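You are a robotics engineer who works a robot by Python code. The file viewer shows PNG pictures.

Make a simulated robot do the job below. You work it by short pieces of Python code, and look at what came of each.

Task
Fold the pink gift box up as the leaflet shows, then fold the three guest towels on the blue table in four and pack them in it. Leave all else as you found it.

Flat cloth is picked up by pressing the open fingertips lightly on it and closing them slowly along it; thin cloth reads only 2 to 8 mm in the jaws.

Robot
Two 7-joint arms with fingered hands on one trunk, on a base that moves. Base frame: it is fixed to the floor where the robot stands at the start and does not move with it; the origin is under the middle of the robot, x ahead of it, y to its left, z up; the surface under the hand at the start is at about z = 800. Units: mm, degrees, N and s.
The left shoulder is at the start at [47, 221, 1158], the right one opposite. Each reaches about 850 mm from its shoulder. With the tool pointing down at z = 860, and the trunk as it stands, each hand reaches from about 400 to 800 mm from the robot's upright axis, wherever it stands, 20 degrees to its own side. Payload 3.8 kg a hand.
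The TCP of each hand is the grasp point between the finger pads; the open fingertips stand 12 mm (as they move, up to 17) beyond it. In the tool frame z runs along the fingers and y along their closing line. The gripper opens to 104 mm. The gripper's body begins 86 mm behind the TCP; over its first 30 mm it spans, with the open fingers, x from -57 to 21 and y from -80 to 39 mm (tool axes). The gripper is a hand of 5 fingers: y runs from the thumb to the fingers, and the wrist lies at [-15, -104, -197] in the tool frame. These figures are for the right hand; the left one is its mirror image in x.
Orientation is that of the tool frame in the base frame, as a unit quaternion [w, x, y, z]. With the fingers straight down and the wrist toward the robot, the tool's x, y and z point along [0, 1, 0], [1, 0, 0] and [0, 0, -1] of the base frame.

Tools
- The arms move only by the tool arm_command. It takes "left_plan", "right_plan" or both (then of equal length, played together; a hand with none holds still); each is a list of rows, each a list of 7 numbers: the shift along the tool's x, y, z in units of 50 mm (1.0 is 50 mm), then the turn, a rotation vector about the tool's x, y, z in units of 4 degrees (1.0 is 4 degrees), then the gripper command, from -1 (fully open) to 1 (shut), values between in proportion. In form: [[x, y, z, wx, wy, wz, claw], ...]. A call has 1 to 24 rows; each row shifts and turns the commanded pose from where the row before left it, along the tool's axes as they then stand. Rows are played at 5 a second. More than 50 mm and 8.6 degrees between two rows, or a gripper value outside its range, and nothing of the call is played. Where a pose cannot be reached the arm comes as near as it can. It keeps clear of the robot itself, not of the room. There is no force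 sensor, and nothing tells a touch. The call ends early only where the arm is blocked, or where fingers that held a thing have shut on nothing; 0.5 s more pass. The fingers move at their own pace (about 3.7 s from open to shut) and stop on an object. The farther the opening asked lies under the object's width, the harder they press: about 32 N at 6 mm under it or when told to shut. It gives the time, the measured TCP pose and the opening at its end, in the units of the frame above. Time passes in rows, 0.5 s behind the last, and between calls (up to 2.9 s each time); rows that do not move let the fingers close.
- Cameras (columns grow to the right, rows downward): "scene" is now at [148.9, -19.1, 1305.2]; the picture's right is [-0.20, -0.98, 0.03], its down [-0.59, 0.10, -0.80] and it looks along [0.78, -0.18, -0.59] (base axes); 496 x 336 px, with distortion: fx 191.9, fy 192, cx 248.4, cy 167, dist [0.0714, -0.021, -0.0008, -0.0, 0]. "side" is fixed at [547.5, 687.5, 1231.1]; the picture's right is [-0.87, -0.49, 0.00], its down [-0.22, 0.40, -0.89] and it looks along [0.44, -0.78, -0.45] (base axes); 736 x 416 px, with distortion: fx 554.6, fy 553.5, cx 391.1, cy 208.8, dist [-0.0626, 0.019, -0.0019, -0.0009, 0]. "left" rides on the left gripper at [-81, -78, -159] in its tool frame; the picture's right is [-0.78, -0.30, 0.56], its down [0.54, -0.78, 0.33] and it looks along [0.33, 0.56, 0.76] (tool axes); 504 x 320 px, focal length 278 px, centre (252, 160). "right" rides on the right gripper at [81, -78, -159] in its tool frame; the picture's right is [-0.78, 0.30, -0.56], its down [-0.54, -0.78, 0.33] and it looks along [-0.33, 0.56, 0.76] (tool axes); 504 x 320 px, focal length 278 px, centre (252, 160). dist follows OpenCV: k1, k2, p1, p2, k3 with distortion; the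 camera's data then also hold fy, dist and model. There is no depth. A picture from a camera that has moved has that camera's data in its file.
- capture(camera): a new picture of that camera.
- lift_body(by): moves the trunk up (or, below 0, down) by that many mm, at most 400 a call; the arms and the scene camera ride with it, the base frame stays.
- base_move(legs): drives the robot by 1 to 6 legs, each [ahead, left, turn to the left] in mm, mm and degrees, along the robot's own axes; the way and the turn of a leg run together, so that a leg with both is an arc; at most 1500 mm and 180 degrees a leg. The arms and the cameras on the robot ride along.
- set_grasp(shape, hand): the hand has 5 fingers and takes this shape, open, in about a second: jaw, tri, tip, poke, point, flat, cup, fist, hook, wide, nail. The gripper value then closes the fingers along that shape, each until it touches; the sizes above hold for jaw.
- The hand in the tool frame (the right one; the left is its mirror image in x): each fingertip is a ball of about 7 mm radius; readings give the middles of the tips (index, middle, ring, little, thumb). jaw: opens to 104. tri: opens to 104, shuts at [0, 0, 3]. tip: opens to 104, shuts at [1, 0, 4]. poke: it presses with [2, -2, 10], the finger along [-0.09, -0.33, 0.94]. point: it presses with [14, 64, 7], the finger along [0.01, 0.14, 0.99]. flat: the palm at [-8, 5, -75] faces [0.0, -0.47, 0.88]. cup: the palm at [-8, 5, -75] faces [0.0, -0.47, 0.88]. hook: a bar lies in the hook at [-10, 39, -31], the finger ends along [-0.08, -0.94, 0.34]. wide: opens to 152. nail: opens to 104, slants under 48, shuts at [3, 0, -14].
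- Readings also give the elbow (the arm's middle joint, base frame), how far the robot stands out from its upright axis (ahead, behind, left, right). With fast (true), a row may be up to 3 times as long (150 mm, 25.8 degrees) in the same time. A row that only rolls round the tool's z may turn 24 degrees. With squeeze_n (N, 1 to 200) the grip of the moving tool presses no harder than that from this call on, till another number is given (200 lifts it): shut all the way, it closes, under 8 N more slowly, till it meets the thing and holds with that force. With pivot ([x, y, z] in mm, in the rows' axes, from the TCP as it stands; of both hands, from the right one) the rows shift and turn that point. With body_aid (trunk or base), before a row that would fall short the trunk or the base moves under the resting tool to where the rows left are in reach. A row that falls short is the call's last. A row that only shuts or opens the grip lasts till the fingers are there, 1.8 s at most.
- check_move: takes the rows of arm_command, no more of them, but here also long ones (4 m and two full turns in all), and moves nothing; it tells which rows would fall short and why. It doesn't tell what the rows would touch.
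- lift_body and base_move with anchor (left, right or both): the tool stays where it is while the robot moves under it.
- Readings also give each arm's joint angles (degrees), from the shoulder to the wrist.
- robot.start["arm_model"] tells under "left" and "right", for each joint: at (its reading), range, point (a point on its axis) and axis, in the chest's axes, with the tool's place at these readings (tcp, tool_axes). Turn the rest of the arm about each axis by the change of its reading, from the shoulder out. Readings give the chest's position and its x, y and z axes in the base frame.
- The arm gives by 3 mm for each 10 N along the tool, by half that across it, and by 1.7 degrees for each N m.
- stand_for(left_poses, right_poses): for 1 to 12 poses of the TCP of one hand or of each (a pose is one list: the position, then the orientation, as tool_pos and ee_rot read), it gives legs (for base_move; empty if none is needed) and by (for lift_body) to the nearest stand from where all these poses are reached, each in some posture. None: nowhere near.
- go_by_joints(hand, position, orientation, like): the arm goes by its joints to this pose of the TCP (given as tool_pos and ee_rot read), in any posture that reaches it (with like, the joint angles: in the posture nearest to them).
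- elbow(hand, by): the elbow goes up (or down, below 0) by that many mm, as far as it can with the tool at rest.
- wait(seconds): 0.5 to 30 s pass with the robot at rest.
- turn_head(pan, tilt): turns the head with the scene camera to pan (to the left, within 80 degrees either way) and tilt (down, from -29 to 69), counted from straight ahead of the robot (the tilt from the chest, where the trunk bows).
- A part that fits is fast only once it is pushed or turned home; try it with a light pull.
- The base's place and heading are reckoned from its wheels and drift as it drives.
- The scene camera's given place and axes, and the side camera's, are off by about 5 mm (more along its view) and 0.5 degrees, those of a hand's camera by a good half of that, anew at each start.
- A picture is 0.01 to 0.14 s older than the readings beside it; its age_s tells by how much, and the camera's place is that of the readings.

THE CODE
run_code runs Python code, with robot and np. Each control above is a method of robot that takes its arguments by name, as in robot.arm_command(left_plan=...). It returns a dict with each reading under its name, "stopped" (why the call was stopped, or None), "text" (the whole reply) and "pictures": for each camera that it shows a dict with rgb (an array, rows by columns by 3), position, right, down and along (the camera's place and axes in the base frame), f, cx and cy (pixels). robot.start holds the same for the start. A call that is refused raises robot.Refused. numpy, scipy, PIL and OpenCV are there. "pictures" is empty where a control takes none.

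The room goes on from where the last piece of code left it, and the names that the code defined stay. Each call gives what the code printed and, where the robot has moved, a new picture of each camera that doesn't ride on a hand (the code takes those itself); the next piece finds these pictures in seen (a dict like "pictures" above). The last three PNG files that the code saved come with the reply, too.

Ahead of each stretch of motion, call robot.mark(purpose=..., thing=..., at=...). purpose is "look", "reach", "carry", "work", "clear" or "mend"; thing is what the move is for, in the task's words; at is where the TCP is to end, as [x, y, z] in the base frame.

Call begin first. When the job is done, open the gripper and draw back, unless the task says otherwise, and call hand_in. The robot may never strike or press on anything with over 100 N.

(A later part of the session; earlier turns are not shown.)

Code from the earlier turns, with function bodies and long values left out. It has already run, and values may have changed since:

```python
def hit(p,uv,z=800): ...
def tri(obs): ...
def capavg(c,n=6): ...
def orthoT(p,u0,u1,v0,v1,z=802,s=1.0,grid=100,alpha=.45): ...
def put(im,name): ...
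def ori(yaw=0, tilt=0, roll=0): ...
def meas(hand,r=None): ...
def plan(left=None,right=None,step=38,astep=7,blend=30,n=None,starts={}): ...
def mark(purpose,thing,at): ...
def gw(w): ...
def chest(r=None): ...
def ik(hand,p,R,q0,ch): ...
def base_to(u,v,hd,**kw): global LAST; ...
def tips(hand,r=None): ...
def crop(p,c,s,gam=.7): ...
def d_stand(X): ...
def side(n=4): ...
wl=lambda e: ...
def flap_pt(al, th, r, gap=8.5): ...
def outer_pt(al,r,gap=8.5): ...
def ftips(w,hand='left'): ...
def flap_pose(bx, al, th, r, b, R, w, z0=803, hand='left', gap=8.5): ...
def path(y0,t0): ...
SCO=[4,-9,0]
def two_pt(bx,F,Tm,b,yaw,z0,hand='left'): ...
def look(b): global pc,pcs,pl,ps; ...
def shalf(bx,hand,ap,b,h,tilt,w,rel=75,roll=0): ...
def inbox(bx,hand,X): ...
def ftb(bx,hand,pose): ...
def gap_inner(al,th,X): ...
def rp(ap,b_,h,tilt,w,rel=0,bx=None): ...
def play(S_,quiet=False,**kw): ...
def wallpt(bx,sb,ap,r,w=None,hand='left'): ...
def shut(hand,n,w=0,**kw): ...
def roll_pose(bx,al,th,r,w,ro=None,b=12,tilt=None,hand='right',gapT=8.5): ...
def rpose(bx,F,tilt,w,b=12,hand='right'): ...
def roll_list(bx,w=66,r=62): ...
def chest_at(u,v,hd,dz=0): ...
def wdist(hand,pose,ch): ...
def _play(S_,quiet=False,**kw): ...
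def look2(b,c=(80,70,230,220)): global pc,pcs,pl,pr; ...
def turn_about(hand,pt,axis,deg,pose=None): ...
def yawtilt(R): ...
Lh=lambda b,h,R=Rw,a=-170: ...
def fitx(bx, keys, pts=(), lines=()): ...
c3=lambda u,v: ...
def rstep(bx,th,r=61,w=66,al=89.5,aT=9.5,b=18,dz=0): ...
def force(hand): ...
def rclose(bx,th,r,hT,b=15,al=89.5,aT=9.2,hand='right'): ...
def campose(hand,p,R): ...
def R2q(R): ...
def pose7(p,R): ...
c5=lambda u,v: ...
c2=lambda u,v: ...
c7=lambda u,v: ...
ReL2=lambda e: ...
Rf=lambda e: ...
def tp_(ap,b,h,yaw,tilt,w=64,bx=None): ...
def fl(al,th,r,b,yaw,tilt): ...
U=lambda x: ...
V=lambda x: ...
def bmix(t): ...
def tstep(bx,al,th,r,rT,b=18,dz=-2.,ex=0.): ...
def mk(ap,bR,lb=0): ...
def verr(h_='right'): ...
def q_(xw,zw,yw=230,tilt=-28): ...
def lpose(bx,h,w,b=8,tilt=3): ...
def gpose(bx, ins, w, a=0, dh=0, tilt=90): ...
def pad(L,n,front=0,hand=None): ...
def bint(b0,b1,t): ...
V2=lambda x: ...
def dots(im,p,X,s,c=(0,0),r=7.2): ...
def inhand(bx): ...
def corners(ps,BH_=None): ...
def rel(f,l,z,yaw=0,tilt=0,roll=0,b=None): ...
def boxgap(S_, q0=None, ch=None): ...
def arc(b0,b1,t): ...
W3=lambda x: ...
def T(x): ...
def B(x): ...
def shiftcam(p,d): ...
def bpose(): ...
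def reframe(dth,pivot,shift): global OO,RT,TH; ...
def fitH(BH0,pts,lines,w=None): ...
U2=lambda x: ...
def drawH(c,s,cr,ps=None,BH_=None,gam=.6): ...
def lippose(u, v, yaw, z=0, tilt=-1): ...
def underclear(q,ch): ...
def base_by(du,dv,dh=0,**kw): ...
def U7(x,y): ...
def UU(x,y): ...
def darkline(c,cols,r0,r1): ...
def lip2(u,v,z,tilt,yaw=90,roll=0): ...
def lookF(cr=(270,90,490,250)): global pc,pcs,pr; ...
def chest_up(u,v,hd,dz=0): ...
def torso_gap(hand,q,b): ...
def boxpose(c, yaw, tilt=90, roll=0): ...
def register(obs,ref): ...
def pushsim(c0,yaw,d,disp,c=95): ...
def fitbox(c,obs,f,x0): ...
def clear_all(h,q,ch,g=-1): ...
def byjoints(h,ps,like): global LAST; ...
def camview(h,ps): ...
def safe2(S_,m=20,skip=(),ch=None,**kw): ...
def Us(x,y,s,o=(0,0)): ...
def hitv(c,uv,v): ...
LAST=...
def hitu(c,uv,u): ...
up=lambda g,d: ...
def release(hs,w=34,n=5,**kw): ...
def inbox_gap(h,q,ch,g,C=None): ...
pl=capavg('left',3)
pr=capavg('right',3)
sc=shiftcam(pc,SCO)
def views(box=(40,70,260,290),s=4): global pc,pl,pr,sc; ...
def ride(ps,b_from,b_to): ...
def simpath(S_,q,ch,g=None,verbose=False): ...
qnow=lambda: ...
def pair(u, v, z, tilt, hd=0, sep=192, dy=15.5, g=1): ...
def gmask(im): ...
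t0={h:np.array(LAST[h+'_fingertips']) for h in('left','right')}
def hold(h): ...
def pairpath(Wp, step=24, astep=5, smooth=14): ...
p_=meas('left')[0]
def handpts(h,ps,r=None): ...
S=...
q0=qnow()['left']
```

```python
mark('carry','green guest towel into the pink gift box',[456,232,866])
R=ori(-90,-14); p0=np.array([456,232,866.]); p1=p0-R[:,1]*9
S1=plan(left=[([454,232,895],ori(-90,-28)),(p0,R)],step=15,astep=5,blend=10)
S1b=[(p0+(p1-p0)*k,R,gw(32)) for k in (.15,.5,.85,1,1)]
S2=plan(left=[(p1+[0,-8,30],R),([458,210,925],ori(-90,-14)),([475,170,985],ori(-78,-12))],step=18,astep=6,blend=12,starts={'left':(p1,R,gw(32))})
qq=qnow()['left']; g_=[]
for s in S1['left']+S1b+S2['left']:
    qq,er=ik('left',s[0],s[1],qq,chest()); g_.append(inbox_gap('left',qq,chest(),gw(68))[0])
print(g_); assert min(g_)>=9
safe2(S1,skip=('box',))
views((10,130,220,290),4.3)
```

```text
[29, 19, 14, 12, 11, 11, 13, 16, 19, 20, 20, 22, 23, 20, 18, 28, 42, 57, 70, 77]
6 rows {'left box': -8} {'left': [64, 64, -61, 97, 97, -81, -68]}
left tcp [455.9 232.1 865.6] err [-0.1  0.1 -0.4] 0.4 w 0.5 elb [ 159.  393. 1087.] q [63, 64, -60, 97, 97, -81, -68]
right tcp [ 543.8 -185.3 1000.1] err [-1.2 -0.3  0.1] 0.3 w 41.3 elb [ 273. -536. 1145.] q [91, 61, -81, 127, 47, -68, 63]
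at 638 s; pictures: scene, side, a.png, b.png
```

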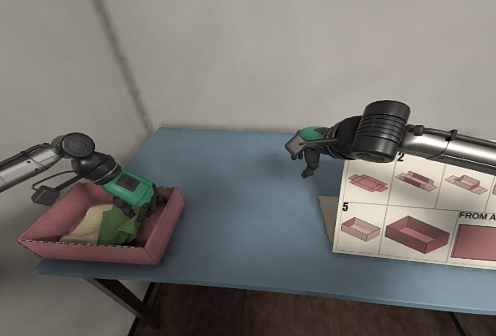

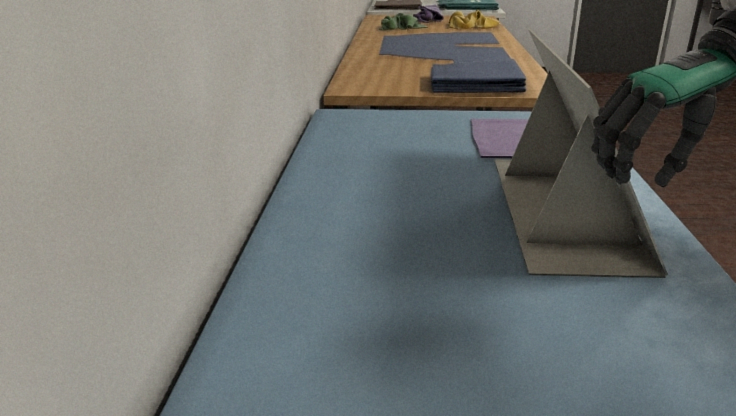

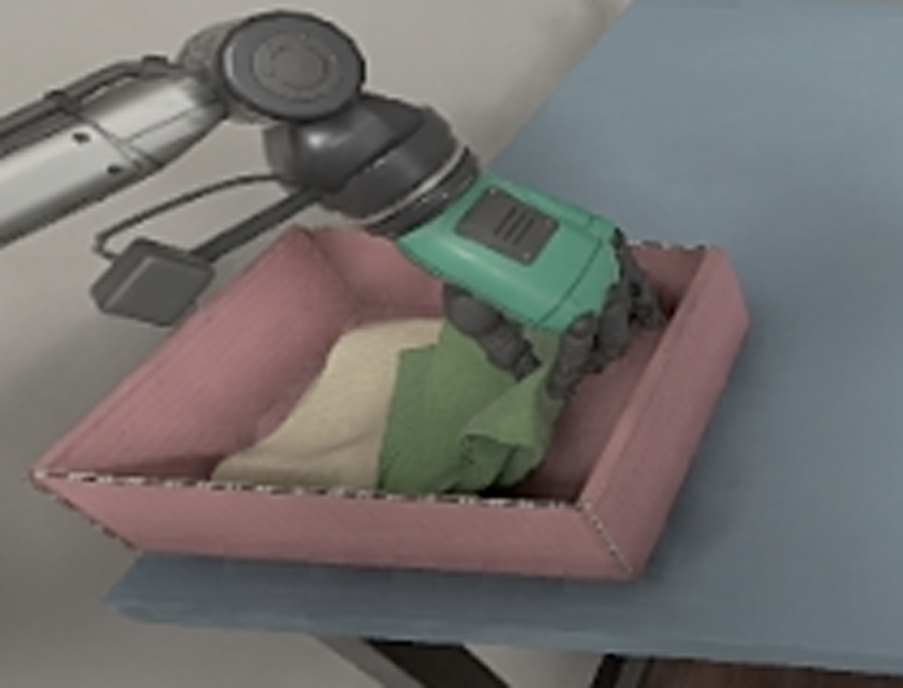

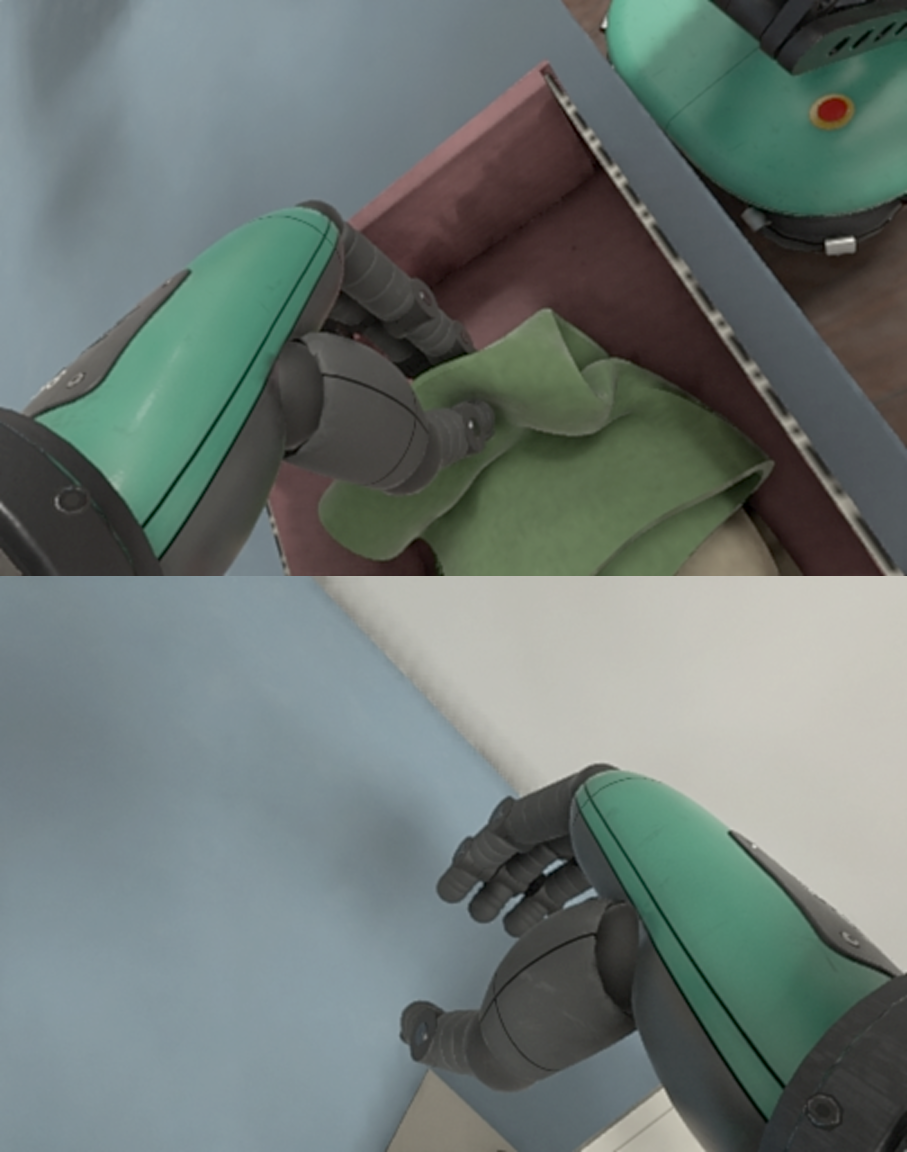

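```python
mark('clear','green guest towel',[475,170,985])
safe2({'left':S1b+S2['left']},skip=('box',))
views((10,130,220,290),4.3)
put(np.hstack([orthoT(pl,340,580,150,470,z=835,s=2.2,grid=50,alpha=.3),orthoT(sc,340,580,150,470,z=835,s=2.2,grid=50,alpha=.3)]),'c.png')
```

```text
14 rows {'left box': -8, 'left wall': 59} {'left': [75, 58, -56, 100, 99, -89, -43]}
left tcp [474.5 169.4 985.5] err [-0.5 -0.6  0.5] 0.2 w 33.5 elb [ 197.  379. 1110.] q [76, 58, -56, 101, 99, -89, -42]
right tcp [ 543.8 -185.3 1000. ] err [-1.2 -0.3  0. ] 0.3 w 41.3 elb [ 273. -536. 1145.] q [91, 61, -81, 127, 47, -68, 62]
at 641 s; pictures: scene, side, a.png, b.png, c.png
```

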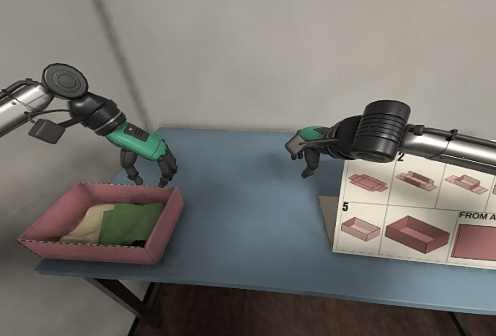

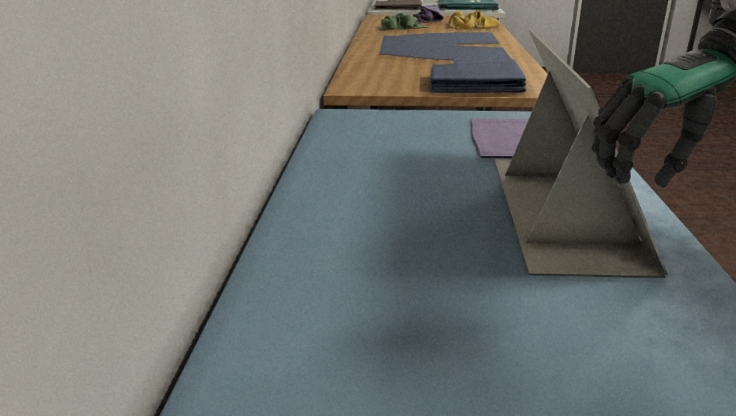

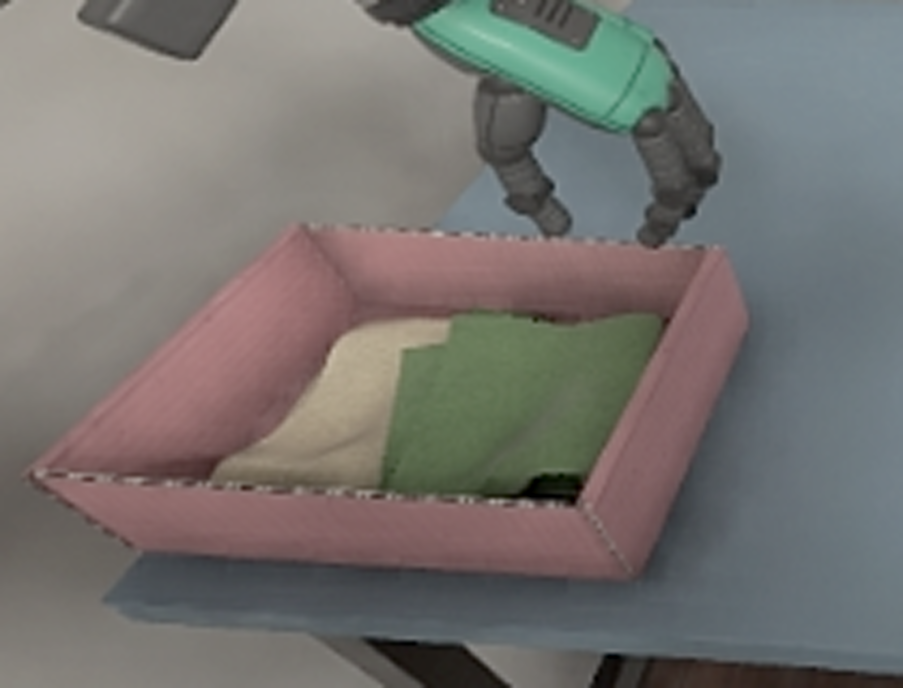

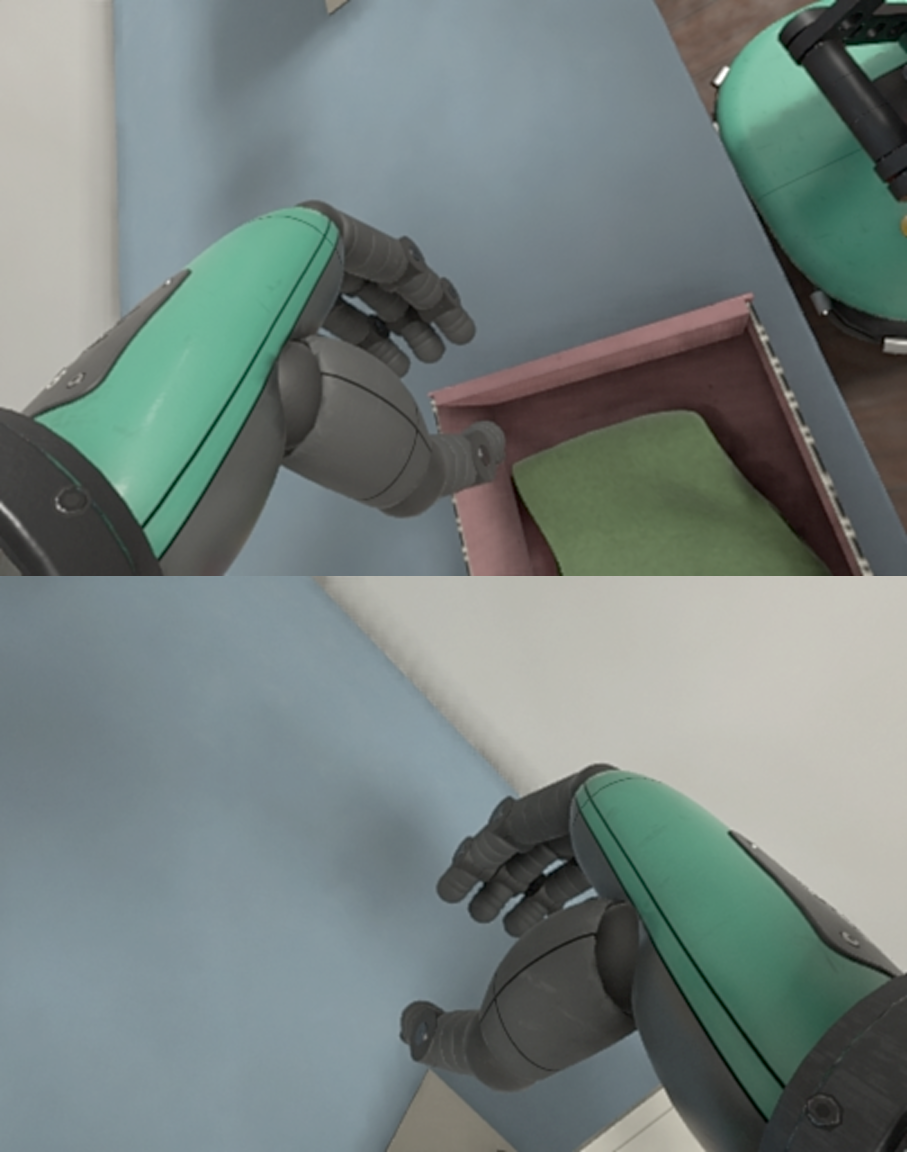

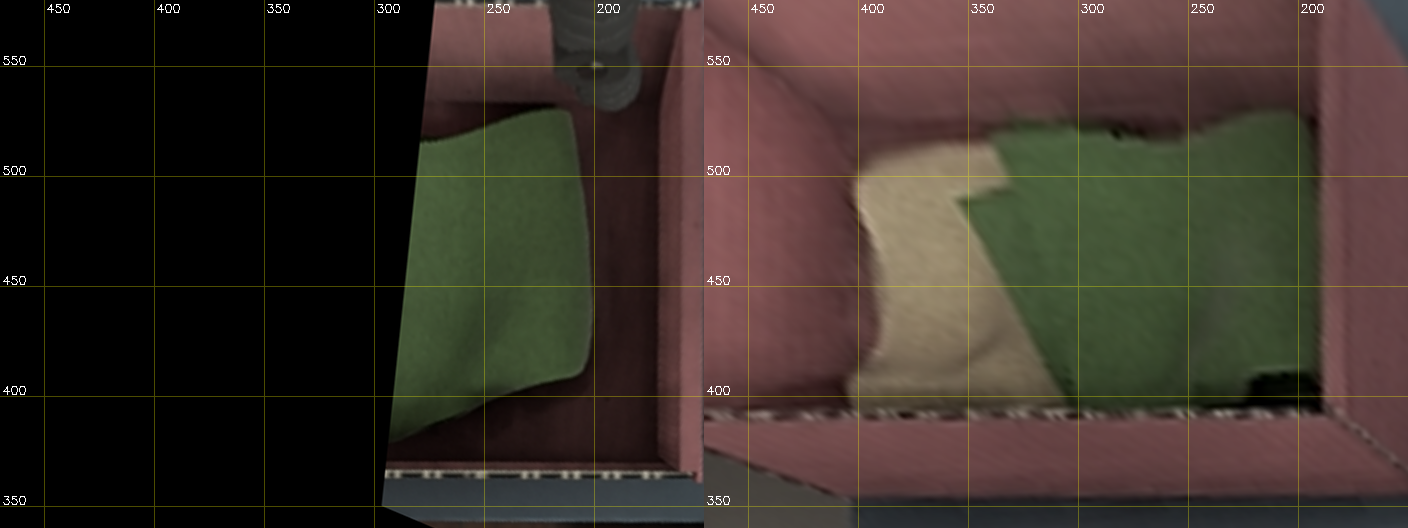

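```python
p8=capavg('scene',14); put(crop(p8,(50,190,180,255),10,gam=.6),'a.png')
sd=side(6); put(crop(sd,(440,90,620,200),6),'b.png')
put(orthoT(shiftcam(p8,SCO),300,900,-1100,-200,z=803,s=1.2,grid=100,alpha=.3),'c.png')
```

```text
at 641 s; pictures: a.png, b.png, c.png
```

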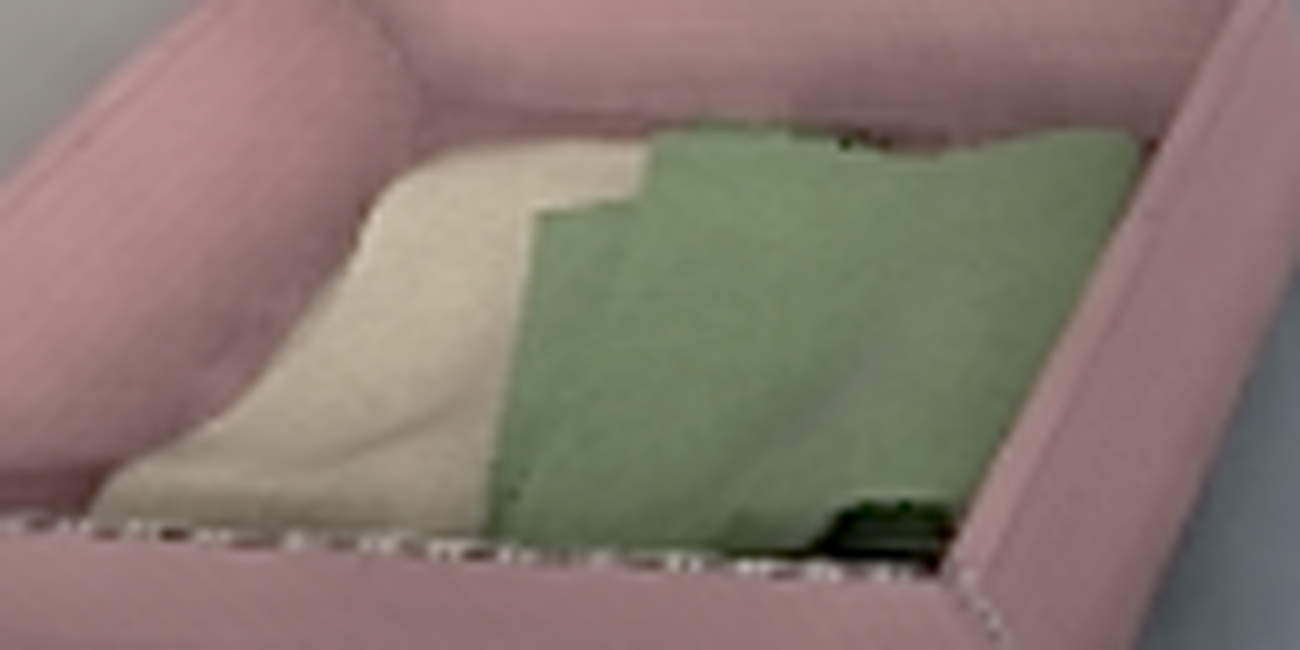

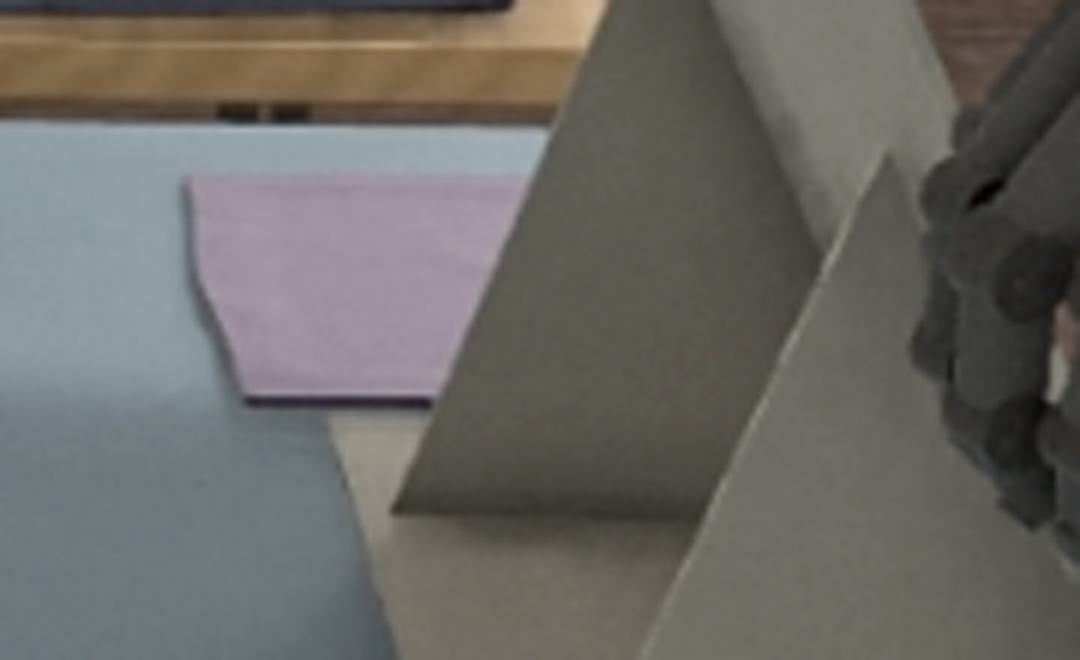

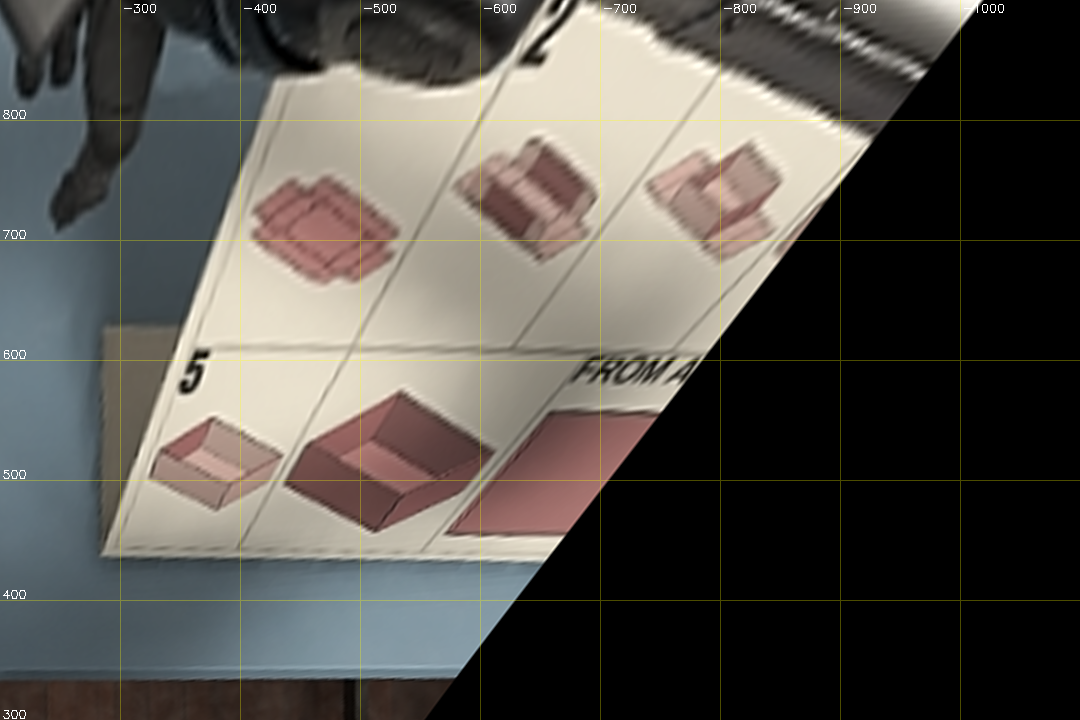

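```python
put(crop(robot.start['pictures']['scene'],(200,60,496,336),3.5),'a.png')
sd=side(6); put(crop(sd,(300,0,736,200),3.2),'b.png')
def pair2(v,z,tl,tr,uL=432,uR=630,g=1,yl=-90,yr=90):
    return (np.array([uL,v,z+1.5]),ori(yl,tl),g),(np.array([uR,v,z-1.5]),ori(yr,tr),g)
bb=np.array(bpose())
for B3 in [(60,-860,0),(60,-930,10),(80,-900,5),(50,-960,15),(80,-980,20)]:
    print('B3',B3); ch=chest_at(*B3)
    preL=(*ride((np.array([400,-845,1000.]),ori(-85,-5)),B3,bb),0); preR=(*ride((np.array([450,B3[1]-220,1000.]),ori(40,0)),B3,bb),0)
    q=simpath(plan(left=[preL],right=[preR]),qnow(),chest())
    st={'left':(*ride(preL,bb,B3),0),'right':(*ride(preR,bb,B3),0)}
    W=[pair2(-845,930,0,0,g=0),pair2(-845,816,0,0,g=0)]
    q=simpath(plan(left=[w[0] for w in W],right=[([600,-960,990],ori(70,0))]+[w[1] for w in W],starts=st),q,ch)
    st={'left':W[-1][0],'right':W[-1][1]}
    W=[pair2(-845,945,0,0),pair2(-800,940,-20,12),pair2(-805,907,-25,15),pair2(-880,880,-30,20),pair2(-945,833,-32,22)]
    q=simpath(plan(left=[w[0] for w in W],right=[w[1] for w in W],starts=st),q,ch)
    st={'left':W[-1][0],'right':W[-1][1]}
    q=simpath(plan(left=[([440,-965,900],ori(-80,-25)),([520,-920,910],ori(-10,0)),([532,-912,820],ori(0,0))],right=[([620,-975,900],ori(85,20)),([520,-1100,1000],ori(50,10)),([450,-1180,1020],ori(30,10))],starts=st),q,ch)
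```

```text
B3 (60, -860, 0)
{'right stand': 27} {'left': [77, 43, -61, 127, 90, -79, -5], 'right': [93, 91, -78, 136, 91, -59, 8]}
{'left stand': 51} {'left': [58, 44, -71, 115, 78, -59, -30], 'right': [78, 17, -82, 57, 105, -60, -61]}
{'left stand': 60} {'left': [76, 6, -85, 90, 70, -87, -7], 'right': [66, 32, -65, 59, 124, -67, -85]}
{'arms': 49} {'left': [66, 18, -83, 102, 24, -87, 81], 'right': [76, 114, -65, 135, 108, -41, -11]}
B3 (60, -930, 10)
{'right ik': -1, 'right stand': 21} {'left': [77, 42, -60, 123, 96, -81, -19], 'right': [94, 110, -78, 143, 95, -57, 5]}
{'left stand': 52} {'left': [58, 42, -70, 109, 86, -64, -44], 'right': [77, 24, -82, 65, 101, -55, -50]}
{'left stand': 60} {'left': [76, 7, -86, 93, 70, -88, -15], 'right': [61, 43, -64, 73, 123, -55, -77]}
{'right ik': -42, 'arms': 49} {'left': [64, 19, -81, 103, 24, -82, 71], 'right': [78, 128, -66, 143, 101, -37, 3]}
B3 (80, -900, 5)
{'right ik': -6, 'right stand': 26} {'left': [76, 46, -60, 130, 93, -79, -10], 'right': [94, 104, -78, 143, 94, -58, 6]}
{'left stand': 51} {'left': [57, 46, -71, 117, 81, -60, -36], 'right': [78, 23, -84, 68, 102, -55, -50]}
{'left stand': 60} {'left': [75, 8, -86, 97, 69, -88, -8], 'right': [62, 41, -65, 74, 123, -58, -78]}
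{'right ik': -20, 'arms': 49} {'left': [64, 20, -82, 107, 23, -87, 78], 'right': [78, 126, -66, 143, 107, -38, -6]}
B3 (50, -960, 15)
{'right ik': -9, 'right stand': 15} {'left': [77, 39, -60, 117, 98, -83, -26], 'right': [95, 118, -79, 143, 97, -57, 2]}
{'left stand': 52} {'left': [60, 37, -69, 102, 89, -68, -52], 'right': [77, 26, -82, 64, 101, -53, -47]}
{'left stand': 61} {'left': [76, 5, -86, 90, 71, -87, -22], 'right': [60, 46, -63, 75, 123, -52, -75]}
{'right ik': -75, 'arms': 49} {'left': [64, 17, -80, 99, 26, -78, 65], 'right': [80, 133, -67, 143, 98, -38, 9]}
B3 (80, -980, 20)
{'right ik': -73, 'right stand': 21} {'left': [77, 39, -60, 120, 99, -84, -28], 'right': [102, 136, -82, 143, 101, -61, -5]}
{'left stand': 53, 'right ik': -58} {'left': [60, 37, -70, 105, 89, -69, -54], 'right': [79, 35, -88, 78, 99, -47, -36]}
{'left stand': 61} {'left': [76, 6, -87, 96, 70, -88, -21], 'right': [58, 58, -68, 89, 127, -42, -72]}
{'right ik': -142, 'arms': 49} {'left': [63, 17, -80, 104, 25, -78, 63], 'right': [118, 146, -90, 143, 92, -64, 4]}
at 641 s; pictures: a.png, b.png
```

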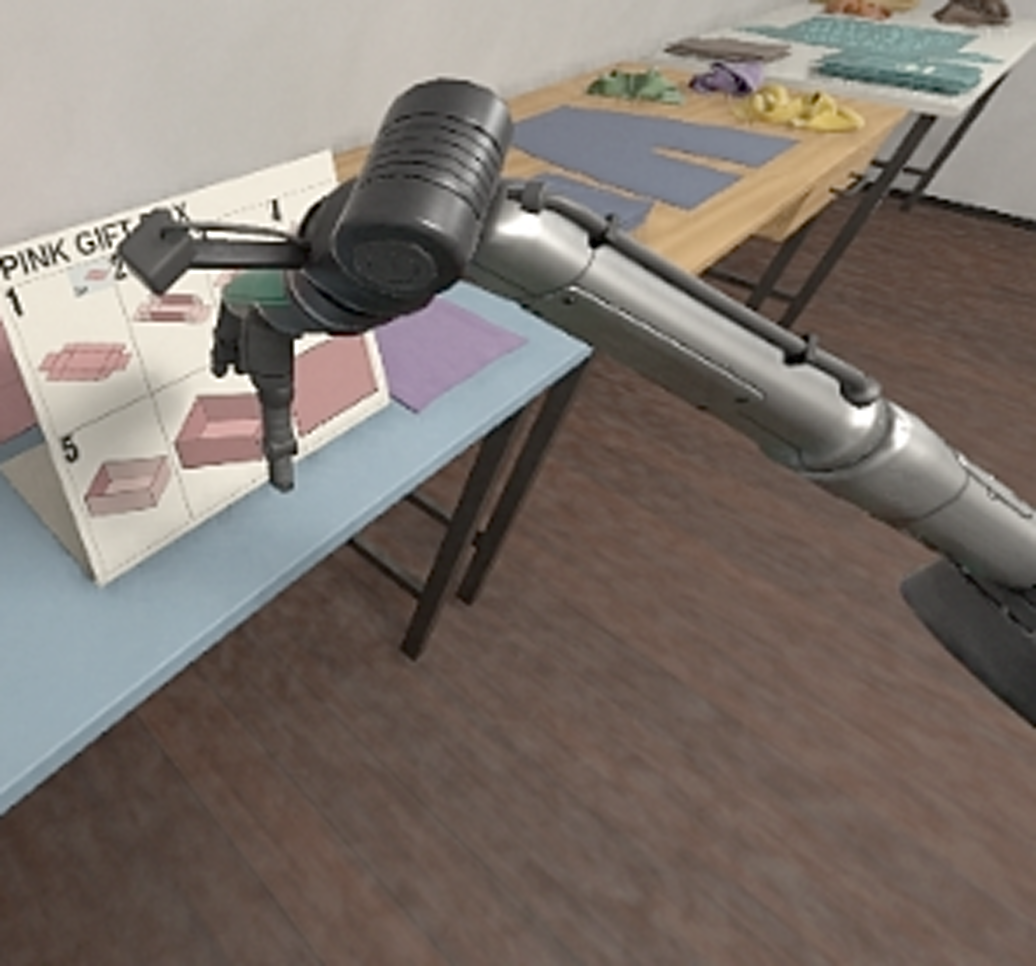

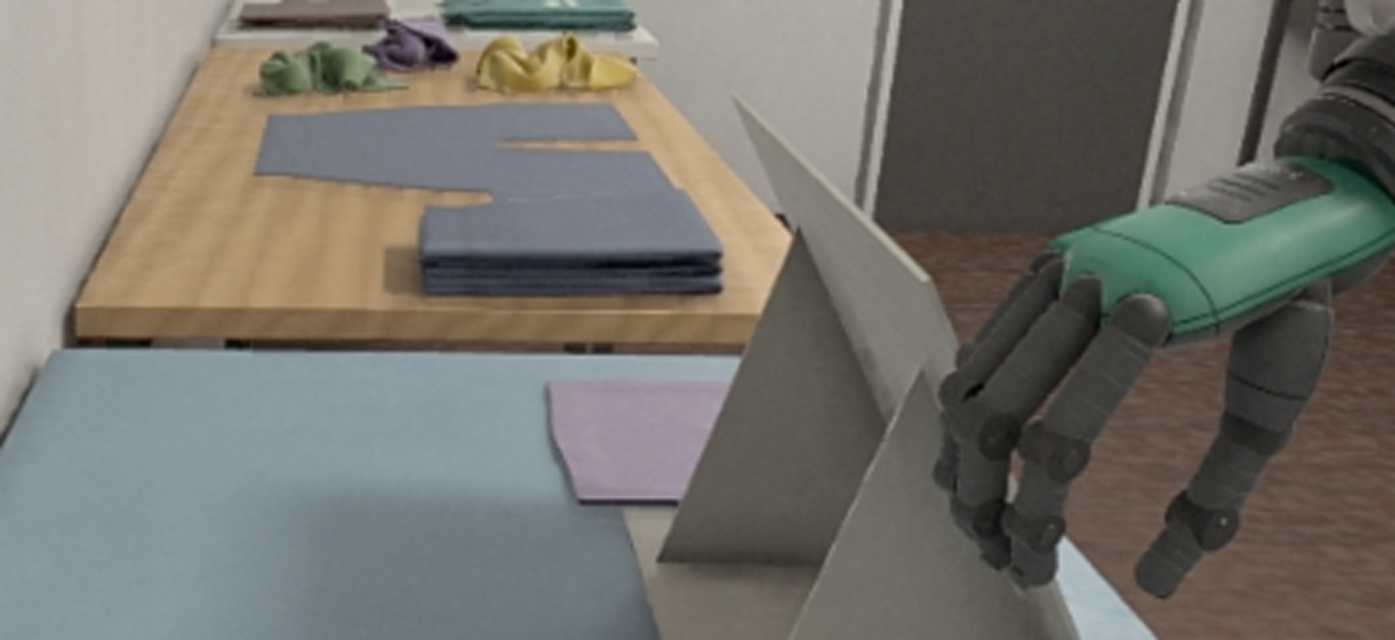

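```python
B3=(25,-835,0); ch=chest_at(*B3)
preL=(*ride((np.array([425,-790,1000.]),ori(-85,-5)),B3,bb),gw(42)); preR=(*ride((np.array([460,-1030,1045.]),ori(35,0)),B3,bb),gw(42))
print(preL[0],preR[0])
Sp=plan(left=[preL],right=[preR],step=34); q=simpath(Sp,qnow(),chest())
for t in np.linspace(0,1,11):
    c_h=chest_at(*(bb+(np.array(B3)-bb)*t)); print({h:clear_all(h,q[h],c_h,0)['stand'] for h in q},end=' ')
print()
st={'left':(*ride(preL,bb,B3),0),'right':(*ride(preR,bb,B3),0)}
W=[pair2(-845,930,0,0,g=0),pair2(-845,816,0,0,g=0)]
q=simpath(plan(left=[w[0] for w in W],right=[([600,-940,990],ori(70,0))]+[w[1] for w in W],starts=st),q,ch)
st={'left':W[-1][0],'right':W[-1][1]}
W=[pair2(-845,945,0,0),pair2(-800,940,-20,12),pair2(-805,907,-25,15),pair2(-880,880,-30,20),pair2(-945,833,-32,22)]
q=simpath(plan(left=[w[0] for w in W],right=[w[1] for w in W],starts=st),q,ch)
st={'left':W[-1][0],'right':W[-1][1]}
q=simpath(plan(left=[([440,-965,900],ori(-80,-25)),([520,-920,910],ori(-10,0)),([532,-912,820],ori(0,0))],right=[([620,-975,900],ori(85,20)),([540,-1100,1000],ori(50,10)),([470,-1150,1040],ori(30,10))],starts=st),q,ch)
```

```text
[ 417.65443606  -15.37590189 1000.        ] [ 471.59290114 -251.8407872  1045.        ]
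{'right stand': 33} {'left': [77, 44, -59, 117, 93, -80, -17], 'right': [98, 77, -74, 128, 89, -67, 18]}
{'left': 237, 'right': 46} {'left': 169, 'right': 45} {'left': 107, 'right': 46} {'left': 70, 'right': 47} {'left': 70, 'right': 48} {'left': 69, 'right': 49} {'left': 69, 'right': 50} {'left': 69, 'right': 85} {'left': 68, 'right': 145} {'left': 72, 'right': 215} {'left': 111, 'right': 289} 
{'left stand': 51} {'left': [60, 37, -71, 105, 79, -60, -32], 'right': [79, 11, -79, 41, 107, -66, -71]}
{'left stand': 60} {'left': [78, -1, -85, 77, 71, -85, -13], 'right': [71, 24, -63, 38, 124, -75, -93]}
{'arms': 55} {'left': [70, 12, -84, 91, 27, -83, 79], 'right': [78, 100, -61, 125, 102, -49, -5]}
at 641 s; pictures: none, as the robot has not moved
```

```python
mark('reach','purple guest towel',[425,-790,1000])
safe2(Sp,skip=('box',))
base_to(*B3)
views((100,60,420,320),3)
put(orthoT(sc,300,760,-1100,-640,z=804,s=2,grid=50,alpha=.3),'c.png')
```

```text
7 rows {'right stand': 33} {'left': [77, 44, -59, 117, 93, -80, -17], 'right': [98, 77, -74, 128, 89, -67, 18]}
left tcp [ 417.8  -15.4 1000.7] err [ 0.2 -0.1  0.7] 0.2 w 42.4 elb [ 250.  335. 1098.] q [78, 44, -60, 117, 93, -79, -17]
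right tcp [ 470.6 -252.4 1044.7] err [-1.  -0.5 -0.3] 0.3 w 41.3 elb [ 199. -581. 1166.] q [96, 78, -73, 128, 89, -67, 18]
leg [ -27.  -742.7] -4.6
base [  30.7 -827.7    0. ] 1.6 None [500.0, 390.0, 480.0, 570.0]
left tcp [ 435.4 -774.4 1000.3] err [0. 0. 0.] 0.0 w 42.4 elb [ 288. -416. 1097.] q [78, 44, -60, 117, 93, -79, -17]
right tcp [  474.5 -1013.8  1044.5] err [0. 0. 0.] 0.0 w 41.3 elb [  184. -1327.  1166.] q [96, 78, -73, 128, 89, -67, 18]
at 648 s; pictures: scene, side, a.png, b.png, c.png
```

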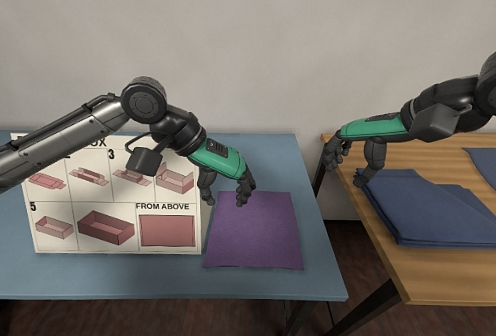

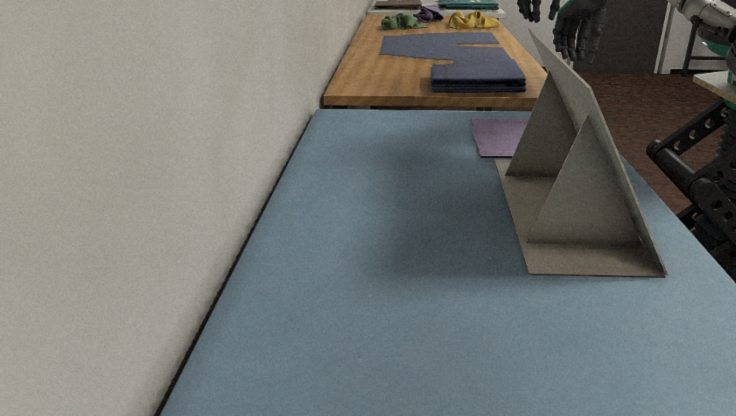

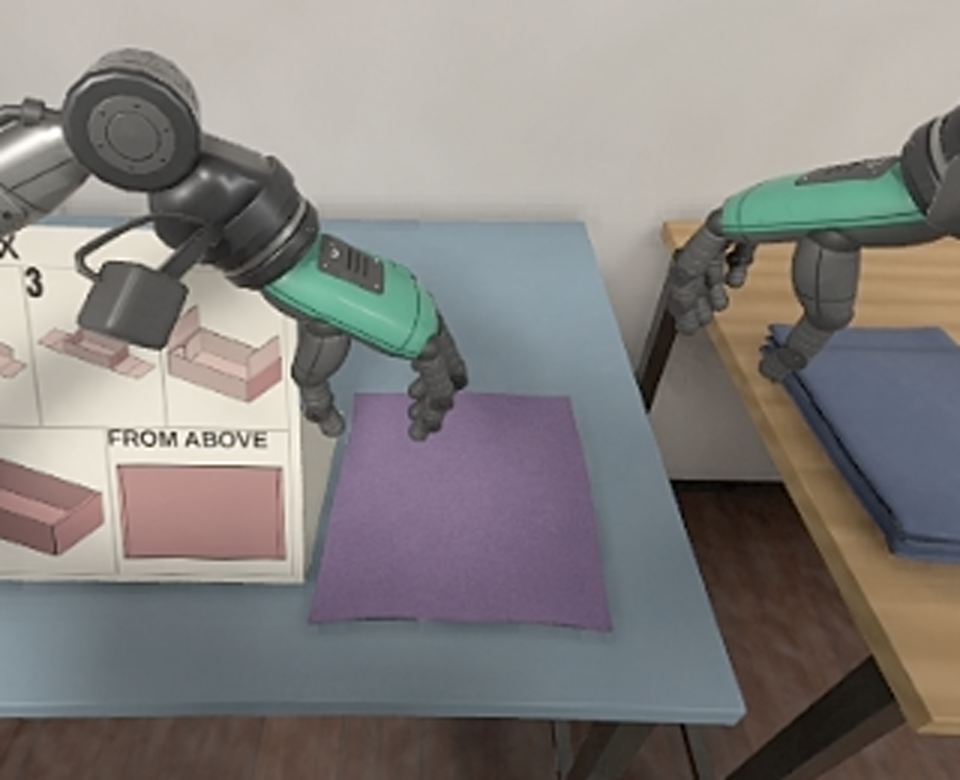

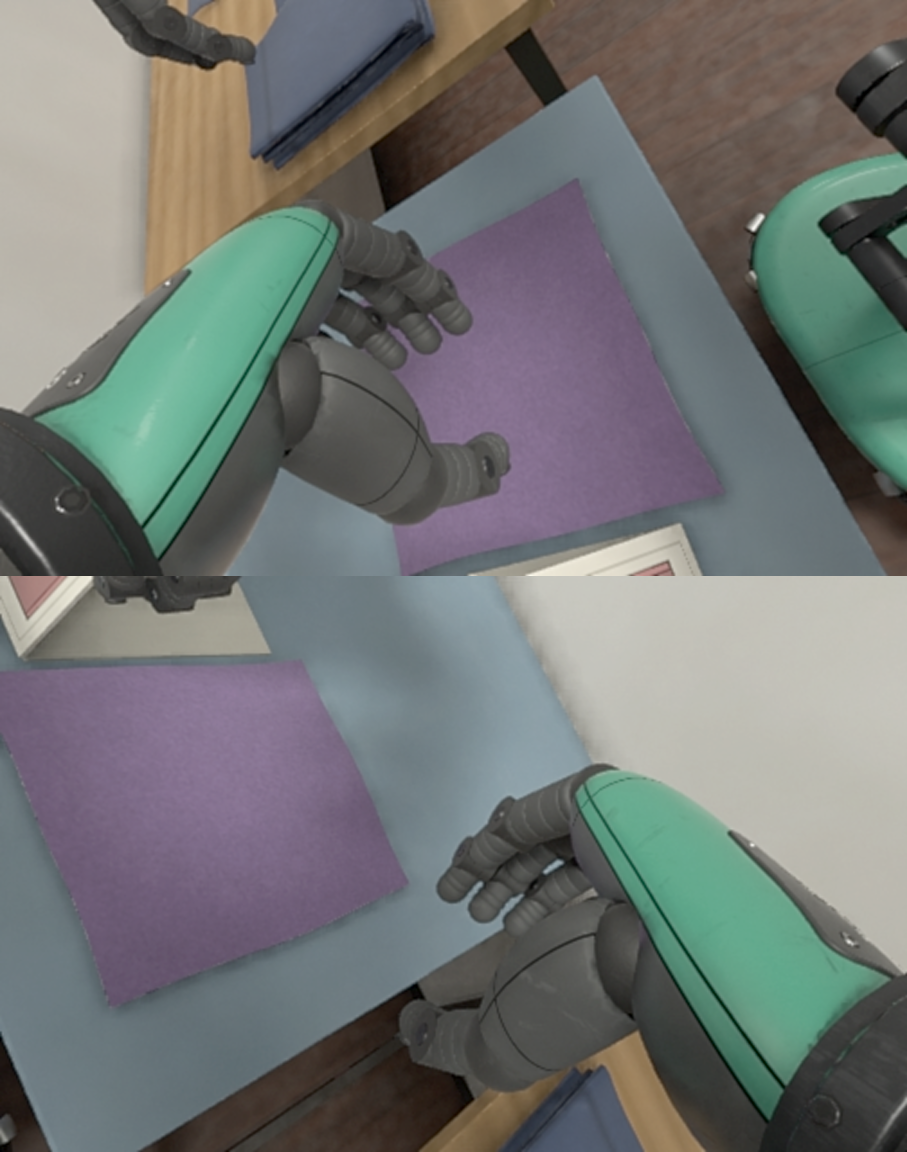

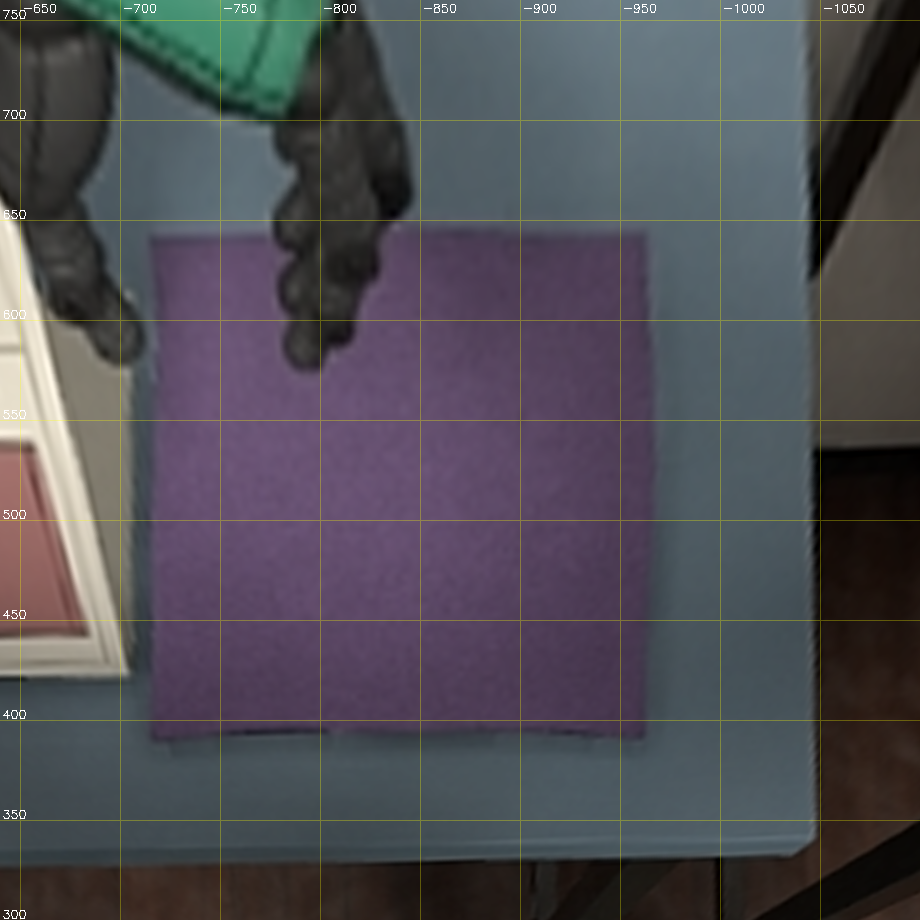

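```python
for nm,c,z,pts_ in (('left',pl,807.5,[(578,179),(724,492)]),('right',pr,805,[(303,660-576),(408,883-576),(112,1007-576)])):
    print(nm,[T(hit(c,Us(*a,1.8),z)).round(1)[:2].tolist() for a in pts_])
print('stand foot',T(hit(pl,Us(681,524,1.8),806)).round(),T(hit(pr,Us(22,658-576,1.8),803)).round())
put(np.hstack([orthoT(p_,350,700,-1010,-670,z=z_,s=2,grid=50,alpha=.3) for p_,z_ in ((pl,807.5),(pr,805))]),'c.png')
_ds=d_stand
STOFF=np.array([-18.,12,0])
def d_stand(X): return _ds(X-STOFF)
```

```text
left [[384.5, -951.2], [387.4, -707.3]]
right [[646.3, -711.3], [640.1, -960.2], [390.0, -957.1]]
stand foot [ 419. -697.  806.] [ 425. -697.  803.]
at 648 s; pictures: c.png
```

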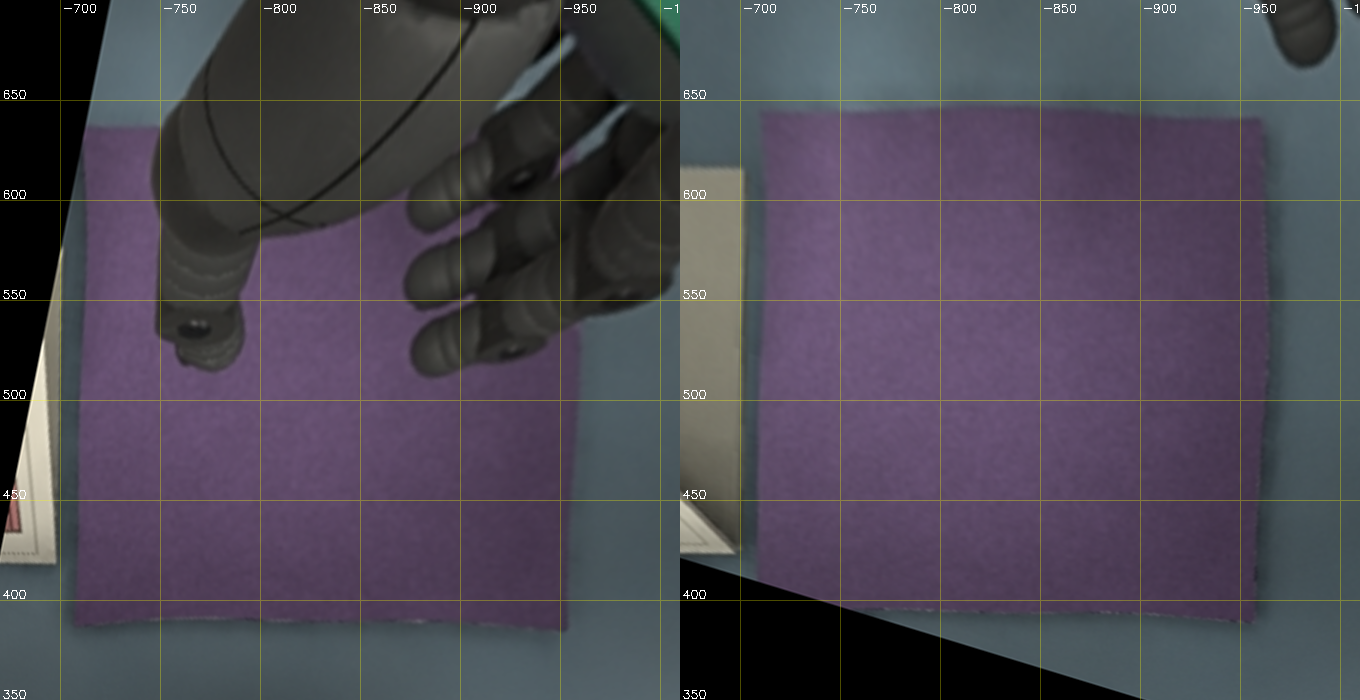

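```python
PL=(np.array([419,-831.5,817.5]),ori(-91,0),gw(42)); PR=(np.array([611,-837.5,814.5]),ori(89,0),gw(42))
mark('reach','purple guest towel, middle line',PL[0])
S=plan(left=[([422,-825,930],ori(-90,-2)),up(PL,40),up(PL,9)],right=[([575,-900,985],ori(72,0)),up(PR,65),up(PR,9)],step=30,astep=7,blend=40)
S['left']+=[up(PL,3),PL]; S['right']+=[up(PR,3),PR]
safe2(S)
for h in t0: print(h,tips(h)[:,2])
views((100,60,420,320),3)
```

```text
15 rows {'left stand': 45} {'left': [60, 39, -73, 110, 79, -59, -31], 'right': [77, 22, -80, 60, 104, -61, -61]}
left tcp [ 418.5 -832.   818.1] err [-0.5 -0.5  0.6] 0.3 w 42.5 elb [ 271. -444. 1017.] q [60, 38, -73, 109, 79, -60, -31]
right tcp [ 610.8 -838.   815.5] err [-0.2 -0.5  1. ] 0.3 w 41.6 elb [  354. -1124.  1063.] q [76, 22, -79, 60, 103, -61, -60]
left [814.  814.3 817.3 829.9 815.2]
right [811.6 811.7 815.3 827.2 812.8]
at 651 s; pictures: scene, side, a.png, b.png
```

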